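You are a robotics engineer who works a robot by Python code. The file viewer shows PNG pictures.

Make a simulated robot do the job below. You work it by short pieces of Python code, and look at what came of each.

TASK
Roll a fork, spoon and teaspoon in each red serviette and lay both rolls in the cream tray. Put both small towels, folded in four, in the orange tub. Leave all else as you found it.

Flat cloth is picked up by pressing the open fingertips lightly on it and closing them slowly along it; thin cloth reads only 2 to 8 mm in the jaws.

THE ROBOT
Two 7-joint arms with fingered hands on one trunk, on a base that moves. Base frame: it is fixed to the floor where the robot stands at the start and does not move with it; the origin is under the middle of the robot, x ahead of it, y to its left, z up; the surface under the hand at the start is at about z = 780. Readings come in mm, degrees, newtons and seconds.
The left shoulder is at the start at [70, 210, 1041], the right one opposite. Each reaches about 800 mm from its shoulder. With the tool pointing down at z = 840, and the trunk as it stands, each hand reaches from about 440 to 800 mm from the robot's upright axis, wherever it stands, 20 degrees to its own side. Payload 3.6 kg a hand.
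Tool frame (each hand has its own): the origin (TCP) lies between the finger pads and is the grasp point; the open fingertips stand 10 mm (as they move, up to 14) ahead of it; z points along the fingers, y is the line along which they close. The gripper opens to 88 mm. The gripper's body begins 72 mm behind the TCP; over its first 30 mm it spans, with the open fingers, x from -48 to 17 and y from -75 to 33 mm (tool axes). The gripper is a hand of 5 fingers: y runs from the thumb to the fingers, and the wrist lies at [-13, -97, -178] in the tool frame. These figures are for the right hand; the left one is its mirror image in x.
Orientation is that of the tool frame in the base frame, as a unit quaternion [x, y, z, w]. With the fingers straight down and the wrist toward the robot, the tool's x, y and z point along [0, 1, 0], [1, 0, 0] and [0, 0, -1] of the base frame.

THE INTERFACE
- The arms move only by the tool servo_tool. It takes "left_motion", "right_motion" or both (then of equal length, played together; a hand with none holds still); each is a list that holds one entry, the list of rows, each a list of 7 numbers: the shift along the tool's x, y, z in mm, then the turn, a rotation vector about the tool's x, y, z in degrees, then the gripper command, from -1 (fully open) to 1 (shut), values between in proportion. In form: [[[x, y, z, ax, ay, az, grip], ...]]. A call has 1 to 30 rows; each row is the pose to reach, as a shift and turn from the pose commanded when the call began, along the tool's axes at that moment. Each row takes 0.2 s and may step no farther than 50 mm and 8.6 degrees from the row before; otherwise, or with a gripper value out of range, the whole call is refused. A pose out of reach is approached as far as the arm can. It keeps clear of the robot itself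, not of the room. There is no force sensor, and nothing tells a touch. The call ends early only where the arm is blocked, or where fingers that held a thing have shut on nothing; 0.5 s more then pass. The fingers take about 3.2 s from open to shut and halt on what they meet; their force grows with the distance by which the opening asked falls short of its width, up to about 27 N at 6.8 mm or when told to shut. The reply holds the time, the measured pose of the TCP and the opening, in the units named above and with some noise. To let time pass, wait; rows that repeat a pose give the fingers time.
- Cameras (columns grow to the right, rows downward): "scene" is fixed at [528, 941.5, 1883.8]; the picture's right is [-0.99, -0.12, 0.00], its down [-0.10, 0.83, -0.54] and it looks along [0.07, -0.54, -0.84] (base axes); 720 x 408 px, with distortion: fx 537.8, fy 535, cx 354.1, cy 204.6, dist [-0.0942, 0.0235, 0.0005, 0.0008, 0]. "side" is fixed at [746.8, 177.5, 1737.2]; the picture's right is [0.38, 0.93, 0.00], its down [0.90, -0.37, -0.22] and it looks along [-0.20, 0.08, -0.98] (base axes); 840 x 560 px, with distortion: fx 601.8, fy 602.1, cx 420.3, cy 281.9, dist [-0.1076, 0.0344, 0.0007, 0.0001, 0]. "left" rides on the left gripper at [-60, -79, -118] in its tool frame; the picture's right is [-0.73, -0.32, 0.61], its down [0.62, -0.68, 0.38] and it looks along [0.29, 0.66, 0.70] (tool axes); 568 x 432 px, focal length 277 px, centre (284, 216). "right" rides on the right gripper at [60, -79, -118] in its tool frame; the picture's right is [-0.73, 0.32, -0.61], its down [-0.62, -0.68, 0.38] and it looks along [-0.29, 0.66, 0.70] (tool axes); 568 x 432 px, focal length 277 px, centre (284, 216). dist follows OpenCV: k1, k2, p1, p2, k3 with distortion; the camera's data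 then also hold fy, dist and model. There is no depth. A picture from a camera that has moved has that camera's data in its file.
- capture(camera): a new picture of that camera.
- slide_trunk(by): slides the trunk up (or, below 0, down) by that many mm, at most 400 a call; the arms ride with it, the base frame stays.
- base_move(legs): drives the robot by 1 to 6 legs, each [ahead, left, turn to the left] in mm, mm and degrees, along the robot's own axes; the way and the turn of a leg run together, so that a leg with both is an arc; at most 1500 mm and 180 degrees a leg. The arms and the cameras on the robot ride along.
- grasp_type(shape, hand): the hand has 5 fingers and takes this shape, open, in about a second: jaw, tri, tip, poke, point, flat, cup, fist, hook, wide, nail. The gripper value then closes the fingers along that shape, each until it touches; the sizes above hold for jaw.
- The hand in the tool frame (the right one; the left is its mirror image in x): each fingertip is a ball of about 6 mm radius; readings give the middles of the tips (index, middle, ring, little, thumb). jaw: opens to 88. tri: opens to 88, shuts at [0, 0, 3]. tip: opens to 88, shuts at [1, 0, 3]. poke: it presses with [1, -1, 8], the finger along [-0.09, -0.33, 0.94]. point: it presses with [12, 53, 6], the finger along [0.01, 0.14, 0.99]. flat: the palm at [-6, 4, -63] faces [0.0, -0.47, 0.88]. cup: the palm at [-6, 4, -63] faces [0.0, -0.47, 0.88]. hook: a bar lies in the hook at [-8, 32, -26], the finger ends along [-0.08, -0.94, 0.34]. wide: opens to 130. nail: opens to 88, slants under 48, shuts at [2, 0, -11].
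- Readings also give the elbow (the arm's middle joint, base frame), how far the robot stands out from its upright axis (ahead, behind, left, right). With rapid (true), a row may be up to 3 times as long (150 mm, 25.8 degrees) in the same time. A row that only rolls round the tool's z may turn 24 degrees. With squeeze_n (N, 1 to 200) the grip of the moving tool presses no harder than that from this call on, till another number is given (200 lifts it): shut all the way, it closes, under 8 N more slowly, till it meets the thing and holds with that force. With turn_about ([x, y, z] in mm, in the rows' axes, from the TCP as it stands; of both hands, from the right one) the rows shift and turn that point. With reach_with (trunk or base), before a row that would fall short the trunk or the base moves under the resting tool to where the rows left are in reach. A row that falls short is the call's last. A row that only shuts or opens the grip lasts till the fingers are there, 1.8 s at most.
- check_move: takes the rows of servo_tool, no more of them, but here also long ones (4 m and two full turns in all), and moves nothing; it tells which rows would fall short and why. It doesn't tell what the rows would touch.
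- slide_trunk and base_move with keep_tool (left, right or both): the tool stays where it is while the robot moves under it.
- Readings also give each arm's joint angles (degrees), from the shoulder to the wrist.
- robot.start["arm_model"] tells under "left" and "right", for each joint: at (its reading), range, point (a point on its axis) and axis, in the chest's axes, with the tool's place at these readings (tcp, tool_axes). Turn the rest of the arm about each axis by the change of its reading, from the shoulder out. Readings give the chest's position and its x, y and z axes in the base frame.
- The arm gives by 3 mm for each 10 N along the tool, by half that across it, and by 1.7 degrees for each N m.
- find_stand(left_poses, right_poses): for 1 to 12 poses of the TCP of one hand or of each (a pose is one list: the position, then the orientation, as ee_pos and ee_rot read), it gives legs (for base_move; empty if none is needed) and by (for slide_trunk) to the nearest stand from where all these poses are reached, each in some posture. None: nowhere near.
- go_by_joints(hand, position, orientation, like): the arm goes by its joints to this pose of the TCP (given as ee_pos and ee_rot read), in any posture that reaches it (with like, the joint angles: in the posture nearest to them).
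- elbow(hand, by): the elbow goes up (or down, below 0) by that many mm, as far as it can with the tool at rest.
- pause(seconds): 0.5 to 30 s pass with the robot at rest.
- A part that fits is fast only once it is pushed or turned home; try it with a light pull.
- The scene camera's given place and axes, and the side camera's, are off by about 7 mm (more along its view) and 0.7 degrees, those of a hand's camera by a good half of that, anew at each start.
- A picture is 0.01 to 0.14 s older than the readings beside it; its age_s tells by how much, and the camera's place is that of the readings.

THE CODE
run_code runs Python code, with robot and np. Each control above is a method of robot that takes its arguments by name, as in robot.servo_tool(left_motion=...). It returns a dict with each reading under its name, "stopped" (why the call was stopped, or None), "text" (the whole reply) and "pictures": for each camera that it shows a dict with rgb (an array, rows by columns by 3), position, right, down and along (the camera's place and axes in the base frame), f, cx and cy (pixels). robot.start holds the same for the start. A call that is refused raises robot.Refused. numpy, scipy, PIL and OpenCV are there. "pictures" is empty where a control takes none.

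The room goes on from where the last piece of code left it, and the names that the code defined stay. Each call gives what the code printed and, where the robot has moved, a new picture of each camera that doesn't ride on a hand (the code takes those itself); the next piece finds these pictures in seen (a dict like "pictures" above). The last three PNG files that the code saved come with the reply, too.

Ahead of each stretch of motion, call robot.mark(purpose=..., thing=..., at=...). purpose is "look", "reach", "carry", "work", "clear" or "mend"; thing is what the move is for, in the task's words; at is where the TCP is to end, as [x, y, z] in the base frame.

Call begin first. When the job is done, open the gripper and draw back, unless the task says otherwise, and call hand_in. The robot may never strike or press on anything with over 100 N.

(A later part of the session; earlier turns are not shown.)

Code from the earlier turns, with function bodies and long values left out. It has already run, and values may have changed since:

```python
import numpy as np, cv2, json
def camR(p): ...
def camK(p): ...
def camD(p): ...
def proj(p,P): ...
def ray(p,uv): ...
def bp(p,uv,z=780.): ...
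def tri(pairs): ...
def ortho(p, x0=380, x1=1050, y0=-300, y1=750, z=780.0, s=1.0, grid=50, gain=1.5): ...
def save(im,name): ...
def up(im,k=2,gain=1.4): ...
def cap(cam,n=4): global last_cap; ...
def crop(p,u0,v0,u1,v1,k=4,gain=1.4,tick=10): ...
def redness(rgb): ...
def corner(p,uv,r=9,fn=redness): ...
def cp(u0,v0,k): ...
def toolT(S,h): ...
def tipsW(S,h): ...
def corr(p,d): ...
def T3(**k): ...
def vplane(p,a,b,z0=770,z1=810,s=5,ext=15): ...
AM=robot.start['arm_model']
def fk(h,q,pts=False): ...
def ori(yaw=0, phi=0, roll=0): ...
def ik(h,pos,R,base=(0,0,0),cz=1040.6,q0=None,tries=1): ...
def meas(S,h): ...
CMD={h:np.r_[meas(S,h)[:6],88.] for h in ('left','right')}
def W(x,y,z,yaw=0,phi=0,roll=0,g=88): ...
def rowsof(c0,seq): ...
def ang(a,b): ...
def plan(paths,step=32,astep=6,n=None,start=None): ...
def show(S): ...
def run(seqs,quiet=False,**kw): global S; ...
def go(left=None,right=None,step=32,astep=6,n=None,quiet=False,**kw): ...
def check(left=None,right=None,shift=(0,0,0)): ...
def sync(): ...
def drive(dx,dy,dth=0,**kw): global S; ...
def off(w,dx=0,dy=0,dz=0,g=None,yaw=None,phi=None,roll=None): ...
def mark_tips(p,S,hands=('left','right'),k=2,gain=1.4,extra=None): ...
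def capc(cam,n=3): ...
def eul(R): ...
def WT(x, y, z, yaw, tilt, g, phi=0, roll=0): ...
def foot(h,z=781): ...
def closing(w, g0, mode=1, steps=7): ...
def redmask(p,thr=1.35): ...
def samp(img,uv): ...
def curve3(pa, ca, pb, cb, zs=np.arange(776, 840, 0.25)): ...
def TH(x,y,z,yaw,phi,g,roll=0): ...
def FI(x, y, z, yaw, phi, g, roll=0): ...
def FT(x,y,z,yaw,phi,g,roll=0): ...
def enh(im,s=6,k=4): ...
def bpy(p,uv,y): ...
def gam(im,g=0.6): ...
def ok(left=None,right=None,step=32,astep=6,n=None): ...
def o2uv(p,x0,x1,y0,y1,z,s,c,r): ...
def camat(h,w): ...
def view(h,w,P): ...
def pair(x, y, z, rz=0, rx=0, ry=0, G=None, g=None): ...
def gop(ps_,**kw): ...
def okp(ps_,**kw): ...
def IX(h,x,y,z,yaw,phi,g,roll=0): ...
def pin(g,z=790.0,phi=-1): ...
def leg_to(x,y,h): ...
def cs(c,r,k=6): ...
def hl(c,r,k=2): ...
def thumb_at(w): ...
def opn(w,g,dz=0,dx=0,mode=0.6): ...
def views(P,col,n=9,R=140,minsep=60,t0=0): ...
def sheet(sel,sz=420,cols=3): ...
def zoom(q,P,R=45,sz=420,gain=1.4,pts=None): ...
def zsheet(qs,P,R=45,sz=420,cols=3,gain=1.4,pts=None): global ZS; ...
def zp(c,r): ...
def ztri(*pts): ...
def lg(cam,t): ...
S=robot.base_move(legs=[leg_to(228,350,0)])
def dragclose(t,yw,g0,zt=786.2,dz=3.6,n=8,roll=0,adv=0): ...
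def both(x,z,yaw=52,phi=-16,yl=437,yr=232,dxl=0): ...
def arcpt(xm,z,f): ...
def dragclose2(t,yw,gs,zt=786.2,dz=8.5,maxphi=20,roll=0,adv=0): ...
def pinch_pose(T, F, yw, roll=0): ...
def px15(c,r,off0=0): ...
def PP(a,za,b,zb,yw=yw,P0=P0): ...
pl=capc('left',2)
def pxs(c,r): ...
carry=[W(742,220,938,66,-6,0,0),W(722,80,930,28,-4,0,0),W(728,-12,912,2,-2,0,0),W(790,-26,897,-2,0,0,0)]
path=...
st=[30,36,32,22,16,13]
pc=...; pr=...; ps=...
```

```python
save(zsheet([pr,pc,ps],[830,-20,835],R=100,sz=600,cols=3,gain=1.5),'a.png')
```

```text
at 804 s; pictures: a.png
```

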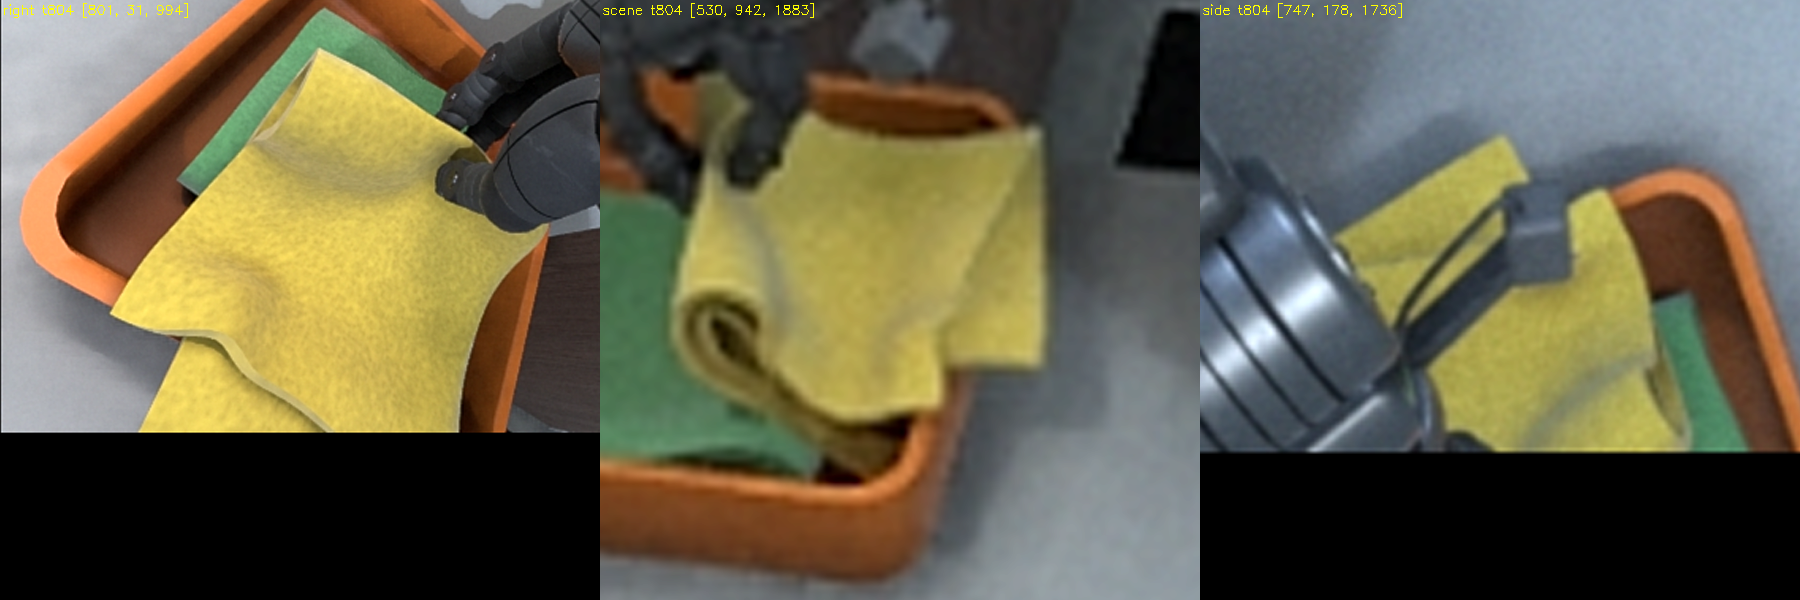

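```python
print('F outer',ztri((111,316),(942,405),(1606,188)))
print('G inner',ztri((1044,365),(1505,136)))
print('far end',[bp(*zp(1040,128),z)[0].round() for z in (835,845,855)])
print('near spine',ztri((320,48),(678,330)))
print('lower ends',[bp(*zp(880,475),z)[0].round() for z in (790,800,810)])
print('green near +y',ztri((178,185),(820,465),(1690,293)))
```

```text
F outer (array([807.1,  25.7, 835.5]), array([2. , 0.2, 2.2]))
G inner (array([779. ,  -0.4, 829.9]), array([1., 1.]))
far end [array([ 797., -105.,  835.]), array([795., -95., 845.]), array([792., -85., 855.])]
near spine (array([892.8,  26.6, 864.9]), array([1.9, 1.9]))
lower ends [array([834.,  19., 790.]), array([832.,  28., 800.]), array([829.,  36., 810.])]
green near +y (array([851. ,  34.6, 808.7]), array([2.9, 1.8, 4.6]))
at 804 s; pictures: none, as the robot has not moved
```

```python
path=[W(915,-32,860,-2,0,0,0),W(938,-31,849,-2,0,0,0),W(952,-30,843,-2,0,0,0)]
st=[12,11,8]
if ok(right=path,step=st):
    go(right=path,step=st,squeeze_n=16)
    ps=capc('side'); pc=capc('scene'); pr=capc('right')
    save(np.hstack([up(pr['rgb'],1.5,1.3),cv2.resize(crop(pc,200,50,330,180,5,1.3),(648,648))]),'c.png')
    save(zsheet([pr,pc,ps],[890,-20,825],R=105,sz=600,cols=3,gain=1.5),'a.png')
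```

```text
left: [690.5, 545.6, 880.1, -59.8, -9.8, 0.2, 38.6] err [0.5, 0.6, 0.1, 0.2, 0.2, 0.2] j [97, 74, -98, 119, 106, -43, -21]
 right: [952.0, -28.5, 842.6, -1.7, 0.2, -0.0, 7.8] err [-0.0, 1.5, -0.4, 0.3, 0.2, -0.0] j [94, 35, -109, 37, 104, -46, 3]
 t 806.2 base [229.1, 355.0, -0.1] chest z 1040.8 stopped: None
at 806 s; pictures: scene, side, c.png, a.png
```

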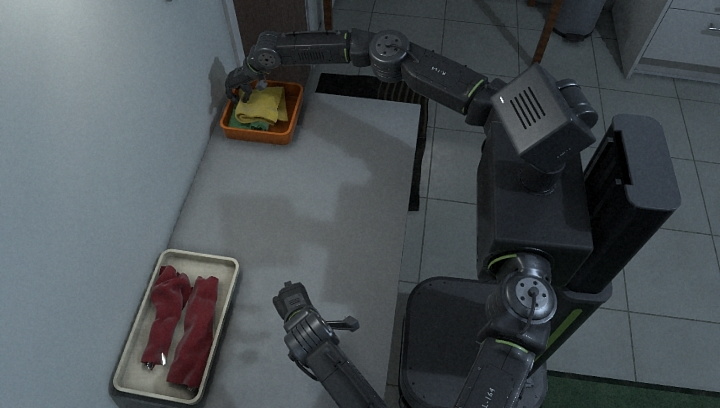

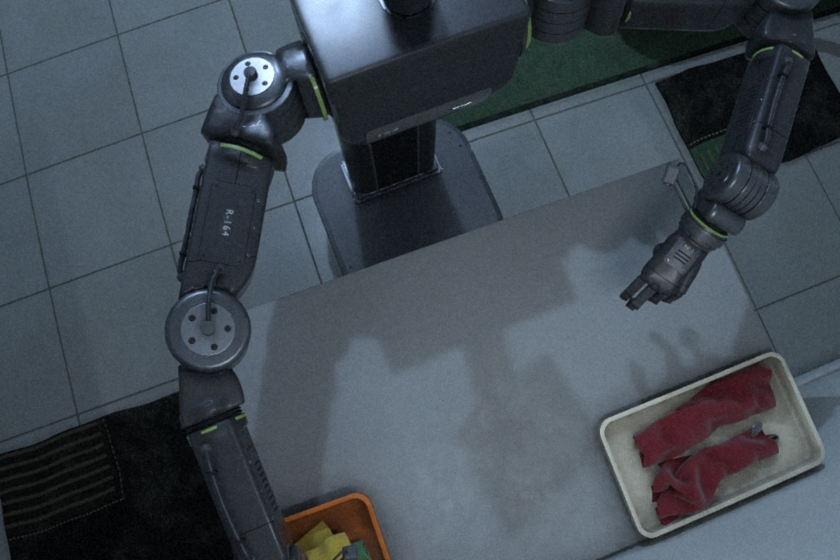

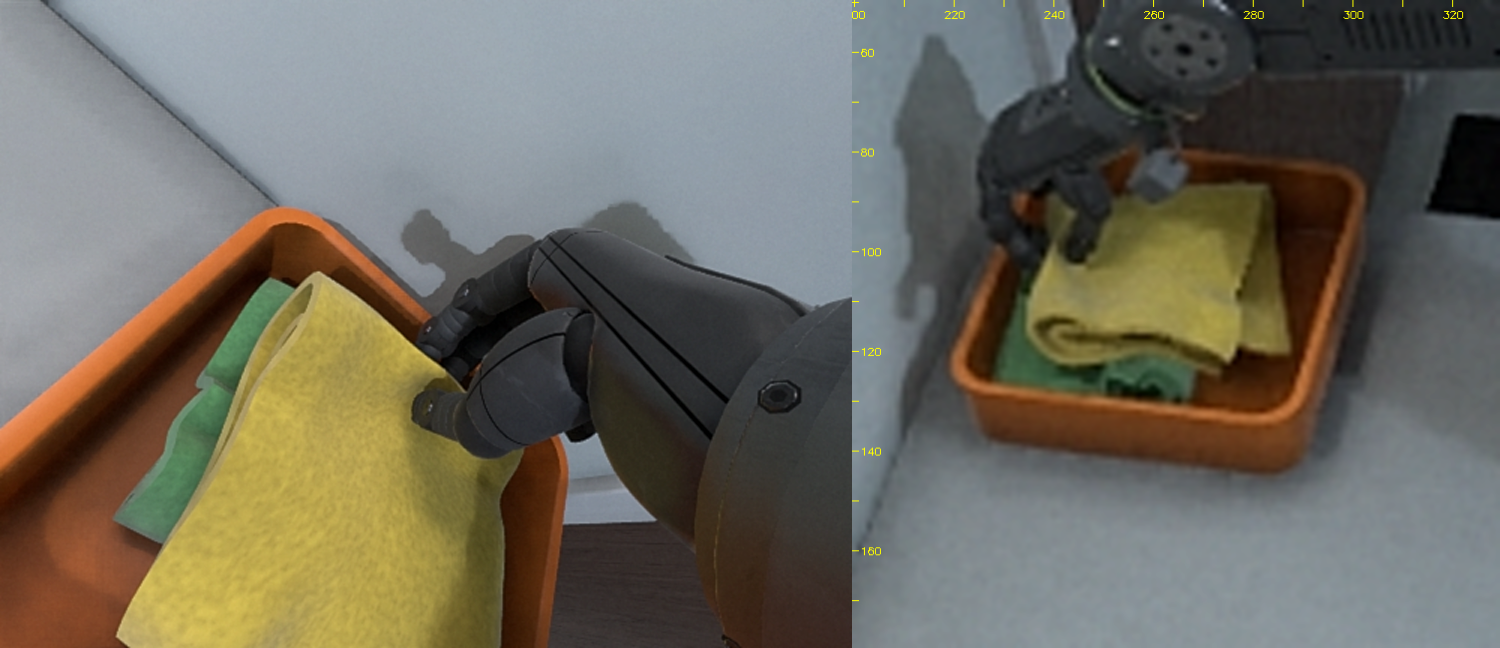

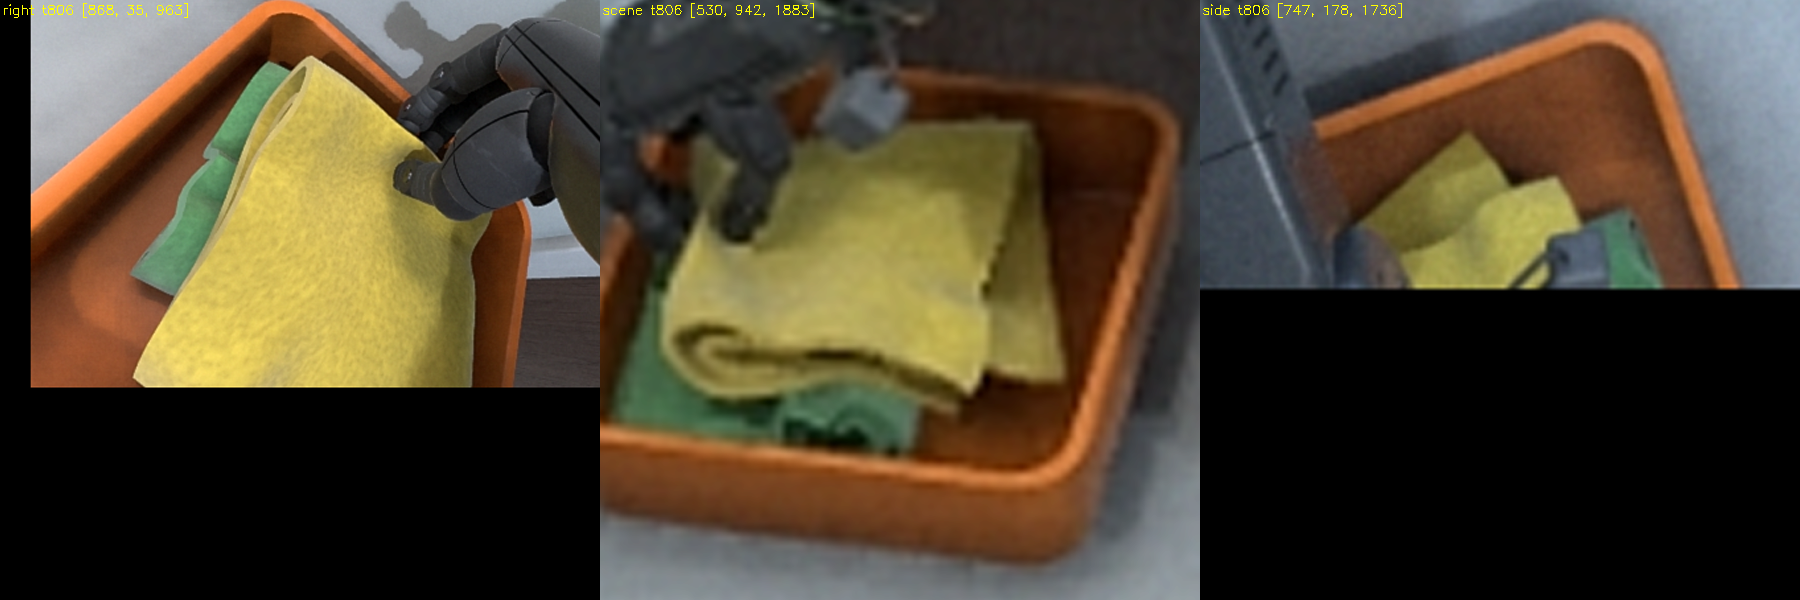

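```python
print('green near +y',ztri((133,272),(912,450),(1630,212)))
print('green hump',ztri((207,152),(785,408)))
print('green far +y',[bp(*zp(262,64),z)[0].round() for z in (795,805,815)],[bp(*zp(615,412),z)[0].round() for z in (795,805,815)])
print('F',ztri((135,376),(975,392),(1558,178)))
print('G',ztri((1062,380),(1466,132)))
print('lower yellow end',[bp(*zp(955,410),z)[0].round() for z in (795,805,815)])
print('far end',[bp(*zp(1032,124),z)[0].round() for z in (825,835,845)])
print('spine',ztri((310,58),(668,345)))
pc=capc('scene',8); pr=capc('right',4)
save(np.hstack([crop(pc,215,75,305,150,10,1.6),cv2.resize(crop(pr,60,160,260,410,3,1.3),(600,750))]),'a.png')
```

```text
green near +y (array([879.4,  30. , 802.7]), array([1.6, 1.3, 2.9]))
green hump (array([917.3,  35.3, 825.7]), array([1.4, 1.4]))
green far +y [array([978.,  42., 795.]), array([972.,  42., 805.]), array([965.,  41., 815.])] [array([990.,  17., 795.]), array([986.,  25., 805.]), array([982.,  34., 815.])]
F (array([857.6,  12.8, 817.3]), array([1.5, 0.5, 1.7]))
G (array([834.3, -16.9, 793.1]), array([0.4, 0.4]))
lower yellow end [array([869.,   3., 795.]), array([866.,  12., 805.]), array([863.,  20., 815.])]
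far end [array([ 861., -111.,  825.]), array([ 857., -101.,  835.]), array([854., -91., 845.])]
spine (array([958.5,  28.6, 847.2]), array([0.8, 0.8]))
at 806 s; pictures: a.png
```

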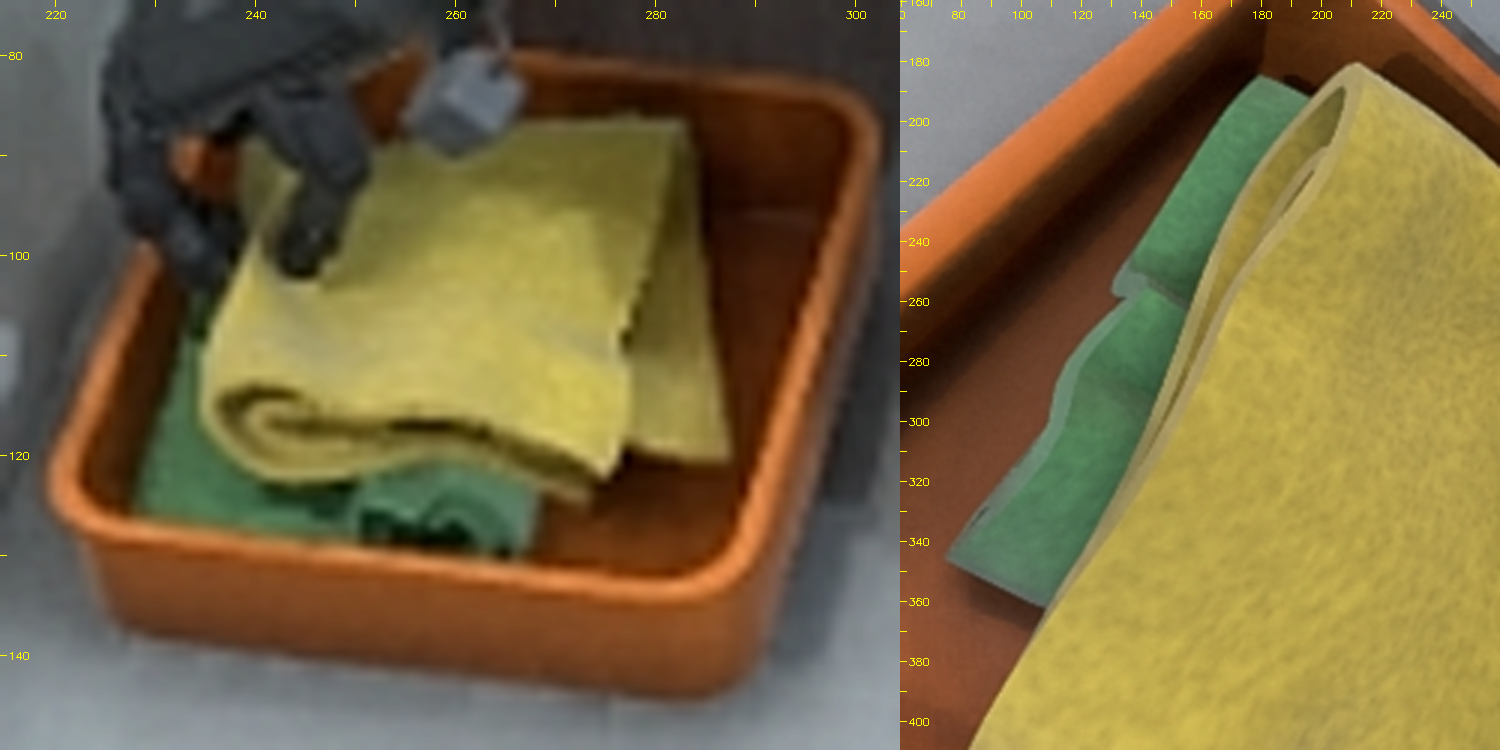

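```python
path=[W(925,-30,872,-2,-2,0,0),W(893,-28,925,0,-4,0,0),W(872,-10,972,8,-5,0,0),W(815,130,975,42,-5,0,0),W(758,290,950,78,-4,0,0),W(745,335,915,86,-6,0,0)]
st=[14,20,24,38,38,24]
if ok(right=path,step=st):
    robot.mark(purpose='mend',thing='yellow towel, back to the table to refold it',at=[740,262,803])
    go(right=path,step=st,squeeze_n=16)
    ps=capc('side'); pc=capc('scene',6); pr=capc('right'); pl=capc('left')
    save(np.hstack([up(pr['rgb'],1.5,1.4),up(pl['rgb'],1.5,1.4)]),'c.png')
    save(np.hstack([crop(pc,215,75,305,150,10,1.5),cv2.resize(ortho(ps,800,930,-130,70,800,4,grid=20),(1154,750))]),'a.png')
```

```text
left: [690.6, 546.2, 879.8, -59.8, -9.8, 0.2, 38.6] err [0.6, 1.2, -0.2, 0.2, 0.2, 0.2] j [97, 74, -98, 119, 106, -43, -21]
 right: [745.1, 336.7, 914.6, 85.8, -6.0, 0.1, 5.4] err [0.1, 1.7, -0.4, -0.2, 0.0, 0.1] j [100, 34, -97, 91, 123, -52, -38]
 t 812.2 base [229.1, 355.0, -0.1] chest z 1040.7 stopped: None
at 813 s; pictures: scene, side, c.png
```

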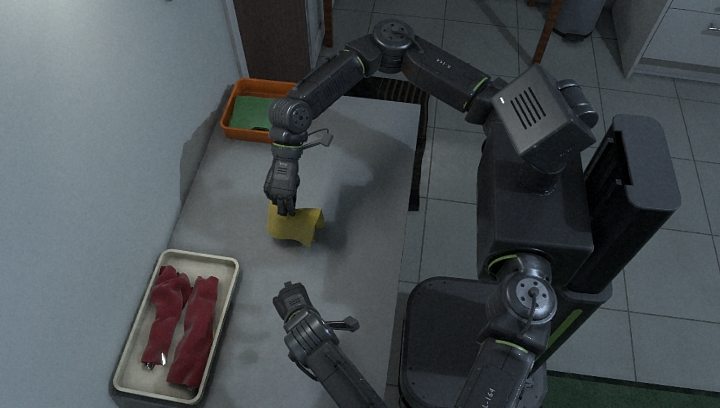

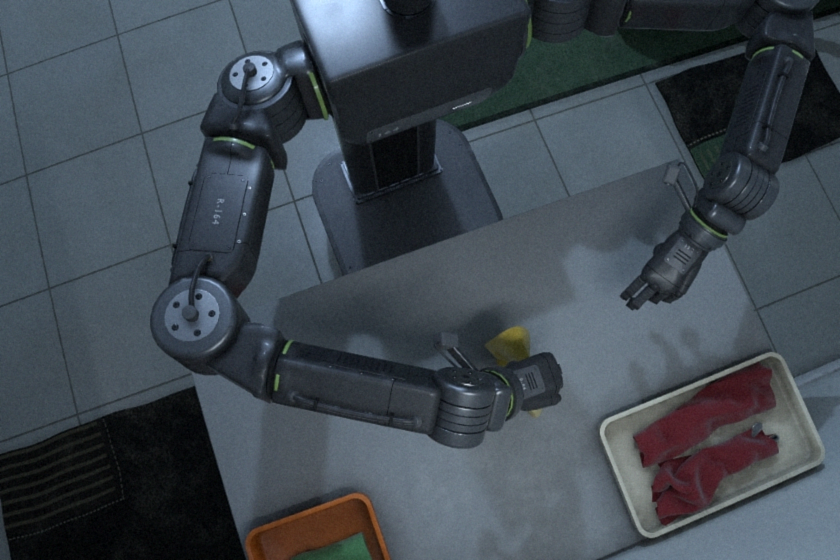

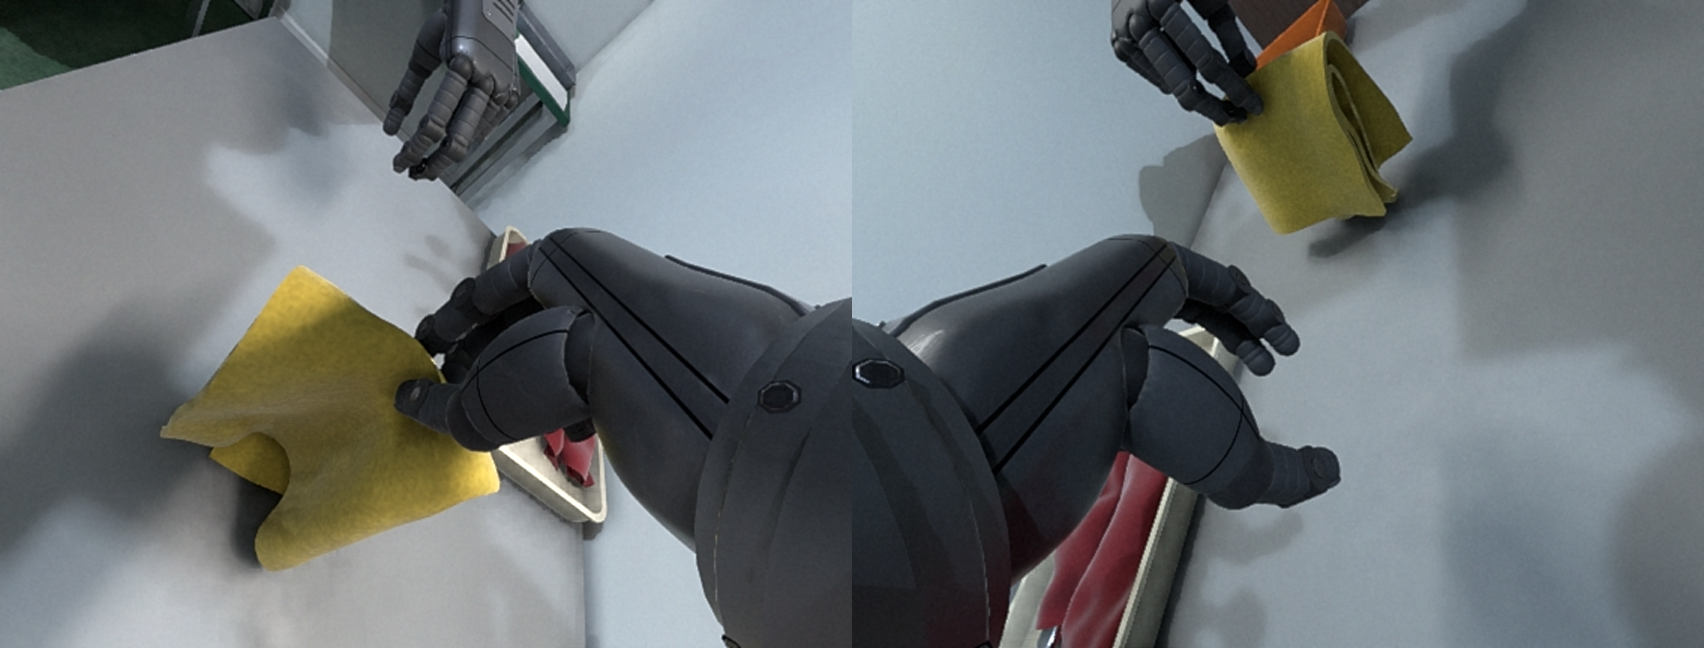

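```python
save(crop(pc,215,75,305,150,10,1.5),'a.png')
save(ortho(ps,800,930,-130,70,800,4,grid=20),'b.png')
save(np.hstack([crop(pl,230,10,400,180,5,1.6)]),'d.png')
```

```text
at 813 s; pictures: a.png, b.png, d.png
```

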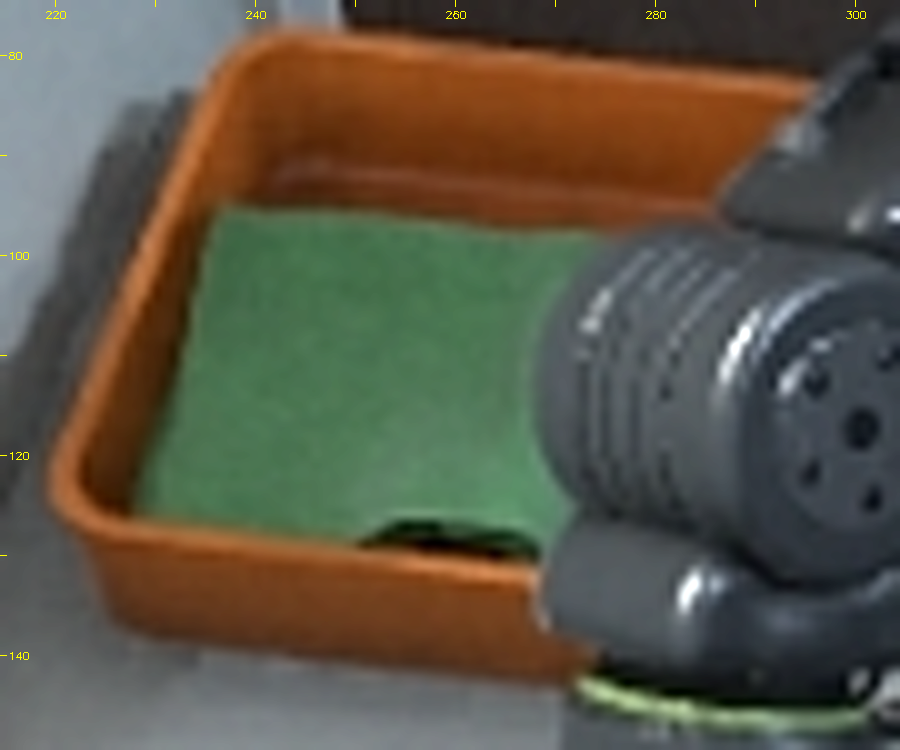

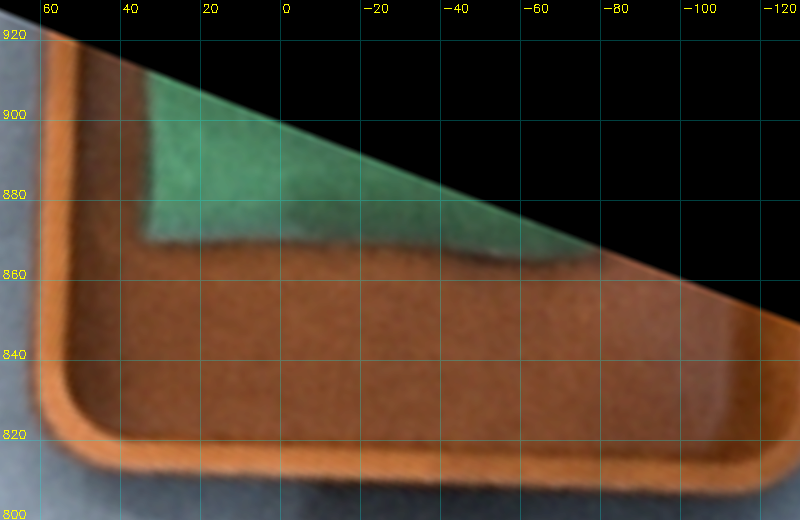

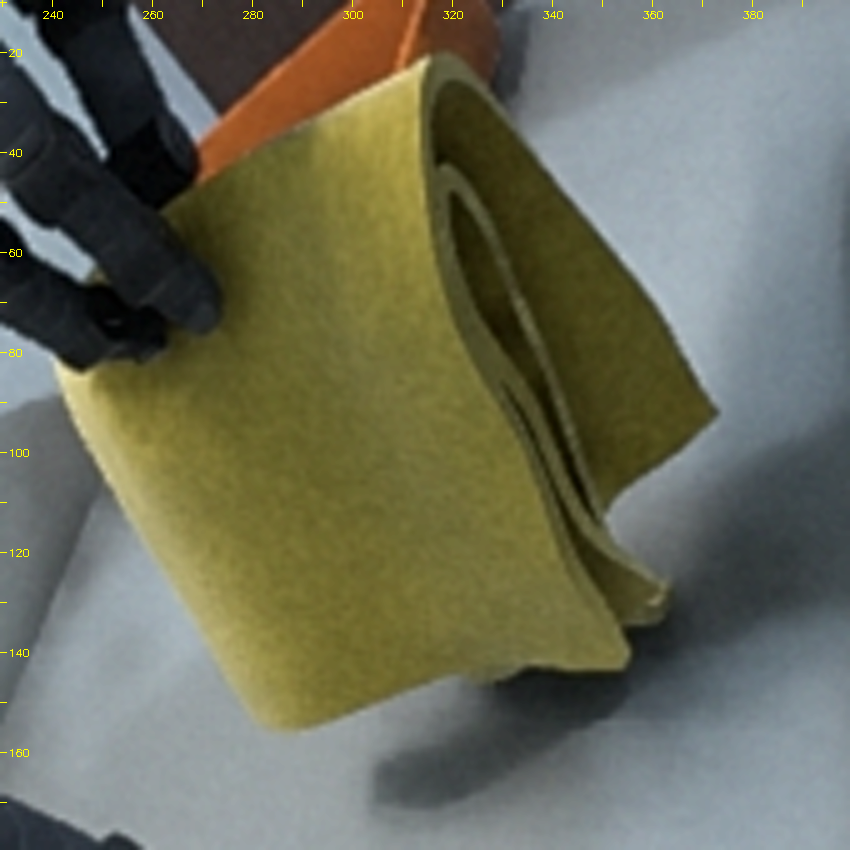

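```python
path=[W(745,335,893,86,-8,0,0),W(744,320,866,86,-12,0,0),W(742,293,836,86,-14,0,0),W(740,264,815,86,-14,0,0)]
st=[12,14,16,14]
if ok(right=path,step=st):
    go(right=path,step=st,squeeze_n=16)
    ps=capc('side'); pc=capc('scene'); pr=capc('right'); pl=capc('left')
    save(zsheet([pr,pl],[735,310,795],R=100,sz=760,cols=2),'a.png')
    save(np.hstack([ortho(ps,620,900,140,460,788,2.6,grid=20,gain=1.3),ortho(pc,620,900,140,460,788,2.6,grid=20,gain=1.2)]),'b.png')
```

```text
left: [690.4, 545.9, 880.1, -59.8, -9.8, 0.2, 38.6] err [0.4, 0.9, 0.1, 0.2, 0.2, 0.2] j [97, 74, -98, 119, 106, -43, -21]
 right: [739.5, 264.4, 815.8, 85.9, -14.1, -0.1, 5.4] err [-0.5, 0.4, 0.8, -0.1, -0.1, -0.1] j [84, 47, -94, 94, 128, -46, -60]
 t 815.5 base [229.1, 355.0, -0.1] chest z 1040.5 stopped: None
at 815 s; pictures: scene, side, a.png, b.png
```

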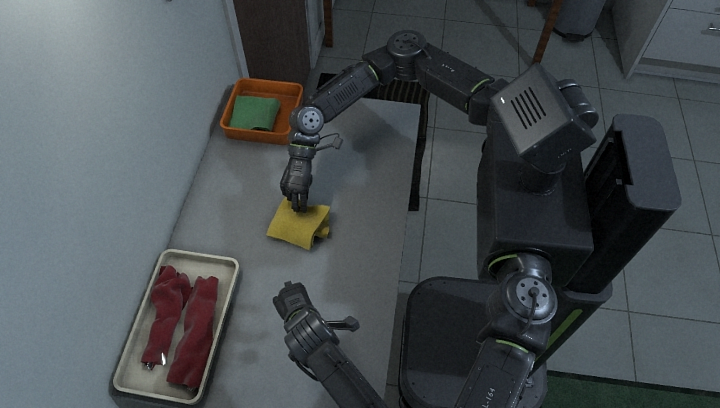

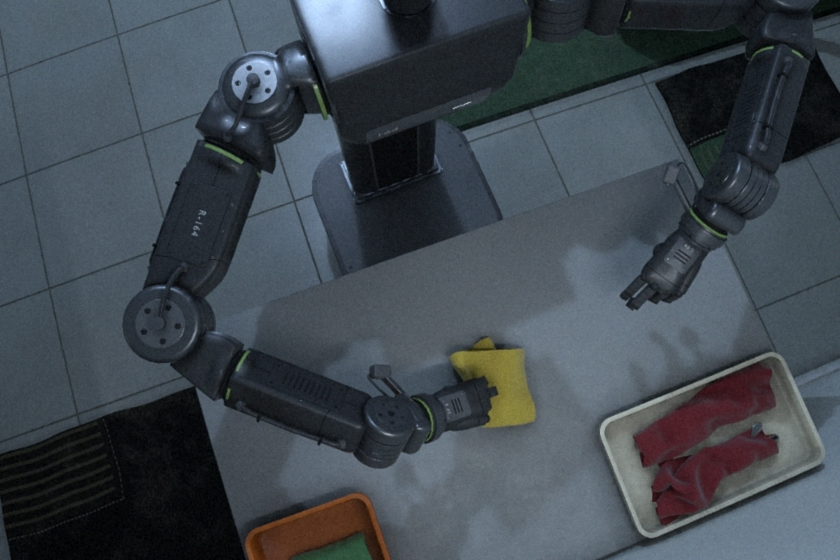

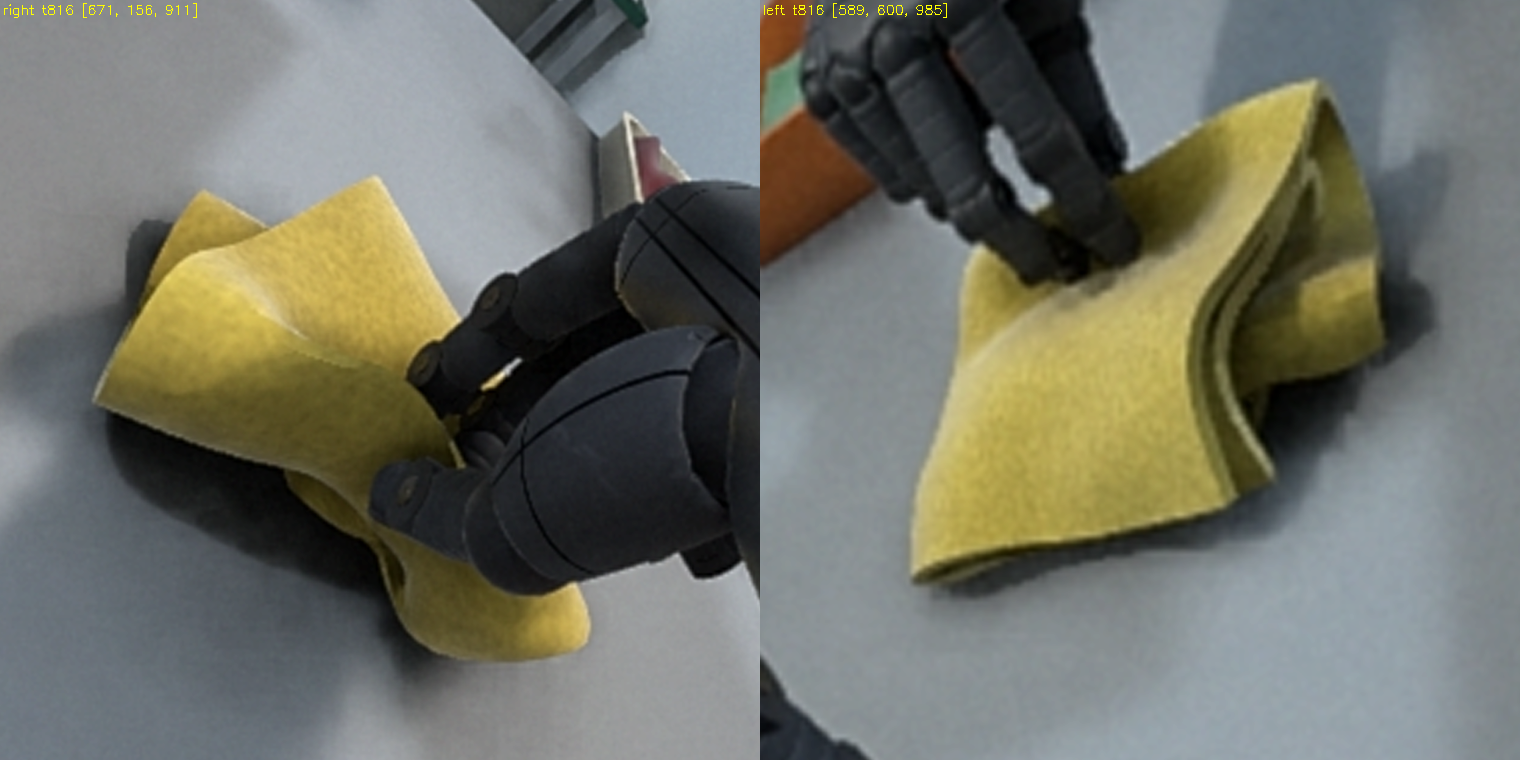

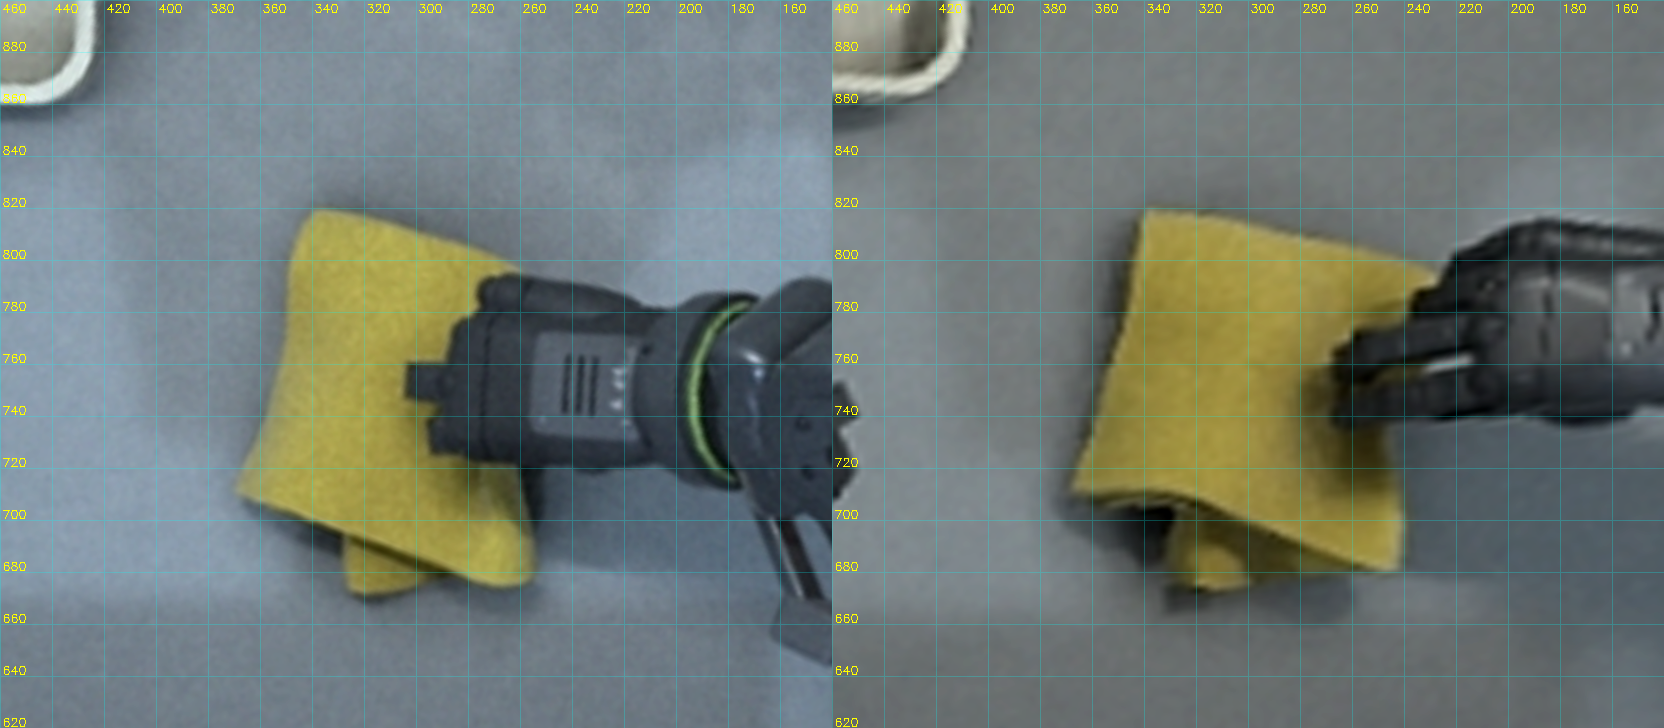

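```python
im=zsheet([pl,pc,ps],[760,345,790],R=70,sz=600,cols=3,gain=1.5); save(im,'a.png')
```

```text
at 815 s; pictures: a.png
```

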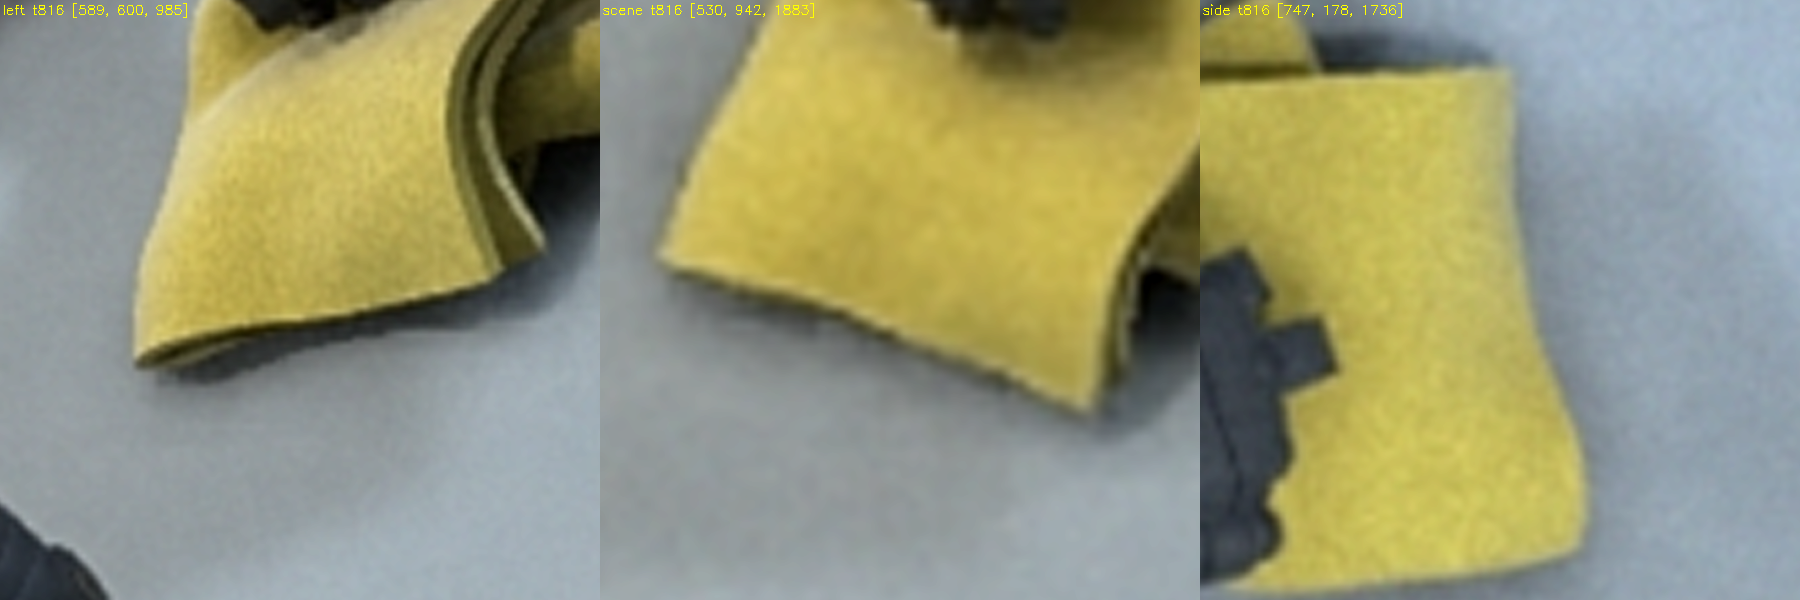

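```python
print('E',ztri((496,278),(1090,410),(1510,68)))
print('fold end',ztri((138,360),(660,258),(1580,548)))
print('H',[bp(*zp(545,245),z)[0].round() for z in (783,788,793)])
ca=[zp(*p)[1] for p in [(420,297),(330,316),(250,325),(190,338)]]
cb=[zp(*p)[1] for p in [(1510,68),(1513,150),(1518,240),(1535,330),(1562,400),(1586,480),(1582,548)]]
curve3(pl,ca,ps,cb)
ca=[zp(*p)[1] for p in [(470,225),(450,170),(445,110),(460,50)]]
cb=[zp(*p)[1] for p in [(1510,68),(1400,72),(1300,78),(1201,82)]]
curve3(pl,ca,ps,cb,zs=np.arange(776,860,0.25))
```

```text
E (array([709.8, 368.6, 791.4]), array([2.7, 1.3, 1.5]))
fold end (array([818. , 337.9, 787.1]), array([3.9, 1.5, 2.4]))
H [array([702., 353., 783.]), array([699., 359., 788.]), array([696., 365., 793.])]
(np.float64(344.00724772935996), np.float64(153.2894718208943)) [725.3 363.5 791.8] 0.1 790.25 793.25
(np.float64(327.49286384134615), np.float64(156.77584175280833)) [750.8 354.3 789.5] 0.0 788.25 790.75
(np.float64(312.8134114964449), np.float64(158.4272801416097)) [772.  349.1 792.5] 0.1 791.5 793.75
(np.float64(301.80382223776905), np.float64(160.81269114765615)) [788.2 347.9 795.5] 0.1 794.25 796.5
(np.float64(353.1819054449232), np.float64(140.07796471048323)) [708.6 359.8 800.8] 0.0 799.5 802.0
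(np.float64(349.5120423586979), np.float64(129.98584122336368)) [707.7 353.8 810.8] 0.1 809.75 812.25
(np.float64(348.5945765871416), np.float64(118.97625196468778)) [705.3 344.9 818. ] 0.1 817.0 819.25
(np.float64(351.34697390181054), np.float64(107.96666270601189)) [701.1 332.4 820.8] 0.1 819.75 822.0
at 815 s; pictures: none, as the robot has not moved
```

```python
w=CMD['right'].copy()
Lp=[W(705,520,878,-68,-11,0,40),W(745,445,862,-90,-15,0,40),W(768,375,838,-102,-20,0,40)]
Rp=[off(w,dz=30,dy=-8,g=34),W(732,190,885,80,-12,0,34),W(725,130,895,72,-10,0,34)]
if ok(left=Lp+[W(762,345,797,-102,-25,0,40)],right=Rp+[Rp[-1]]):
    robot.mark(purpose='mend',thing='yellow towel, its +y end',at=[762,345,797])
    run({'right':np.array([off(w,g=14),off(w,g=22,dz=1),off(w,g=30,dz=4)])},quiet=True)
    go(left=Lp,right=Rp,step=[16,30,26])
    ps=capc('side'); pc=capc('scene'); pr=capc('right'); pl=capc('left')
    save(zsheet([pl,pc,ps],[755,320,790],R=85,sz=600,cols=3,gain=1.4),'a.png')
```

```text
left: [769.0, 374.3, 838.0, -101.9, -19.8, 0.1, 38.6] err [1.0, -0.7, 0.0, 0.1, 0.2, 0.1] j [80, 30, -86, 72, 137, -63, -76]
 right: [725.1, 130.7, 895.0, 72.0, -10.0, -0.0, 34.3] err [0.1, 0.7, 0.0, -0.0, 0.0, -0.0] j [94, 68, -93, 102, 125, -55, -48]
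 t 820.2 base [229.1, 355.0, -0.2] chest z 1041.2 stopped: None
at 820 s; pictures: scene, side, a.png
```

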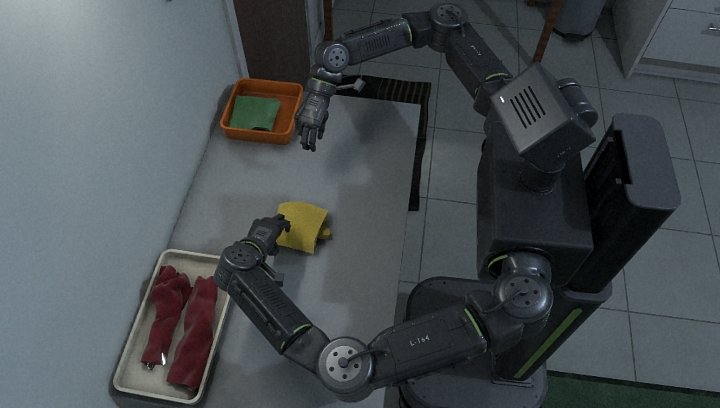

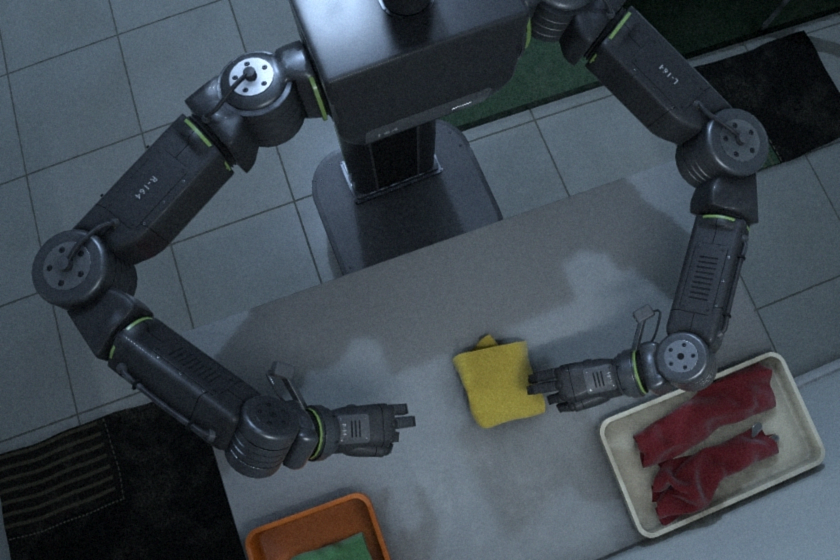

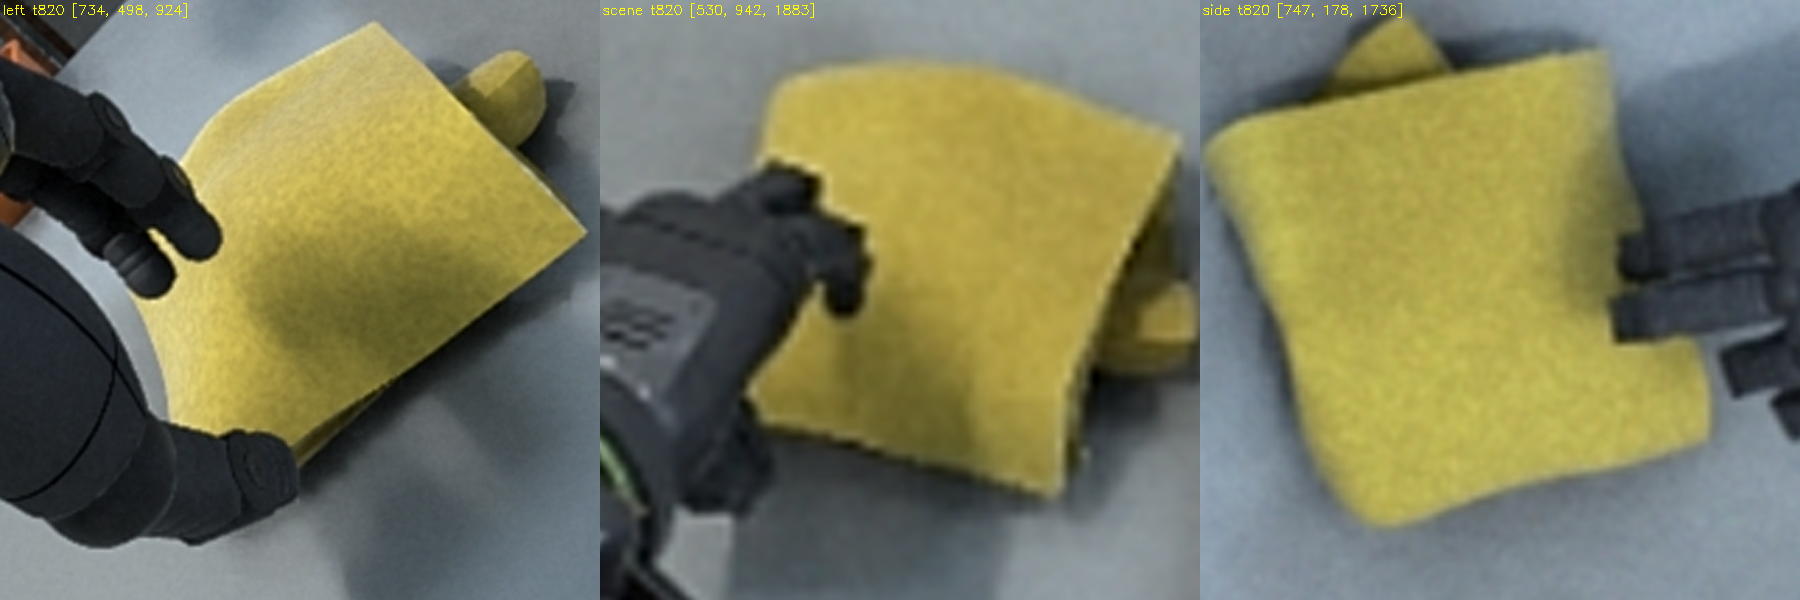

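```python
print('E',ztri((586,233),(1057,495),(1606,50)))
print('fold end',[bp(*zp(1710,438),z)[0].round() for z in (785,795)])
ca=[zp(*p)[1] for p in [(520,282),(450,335),(390,375),(330,415)]]
cb=[zp(*p)[1] for p in [(1057,495),(980,477),(900,456),(830,436),(770,424)]]
curve3(pl,ca,pc,cb)
ca=[zp(*p)[1] for p in [(550,196),(510,153),(470,113),(420,63)]]
cb=[zp(*p)[1] for p in [(1606,50),(1540,55),(1450,72),(1320,100),(1240,120)]]
curve3(pl,ca,ps,cb,zs=np.arange(776,860,0.25))
save(np.hstack([ortho(ps,650,850,220,400,792,4,grid=20,gain=1.3),ortho(pl,650,850,220,400,792,4,grid=20,gain=1.3)]),'b.png')
save(up(pr['rgb'],2,1.3),'c.png')
```

```text
E (array([700.1, 377.4, 793.5]), array([1.7, 1.1, 1.6]))
fold end [array([814., 361., 785.]), array([813., 359., 795.])]
(np.float64(404.5091395007123), np.float64(244.25175195645056)) [715.5 379.3 799.2] 0.0 794.0 804.75
(np.float64(379.4929405843334), np.float64(263.19258827885176)) [733.  376.2 798.8] 0.0 793.5 804.25
(np.float64(358.05048437029427), np.float64(277.4875590882111)) [748.  374.5 800.5] 0.0 795.25 805.75
(np.float64(336.6080281562552), np.float64(291.7825298975705)) [763.5 372.1 801.8] 0.0 796.5 807.0
(np.float64(415.23036760773186), np.float64(213.51756471632785)) [690.  343.7 776.2] 0.5 776.0 800.25
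(np.float64(400.9353967983725), np.float64(198.15047109626653)) [688.3 334.  787. ] 0.9 776.0 814.0
(np.float64(386.64042598901307), np.float64(183.85550028690713)) [689.1 331.1 802.8] 1.0 776.0 826.75
(np.float64(368.7717124773138), np.float64(165.9867867752079)) [690.2 328.4 822. ] 1.1 793.75 841.75
at 820 s; pictures: b.png, c.png
```

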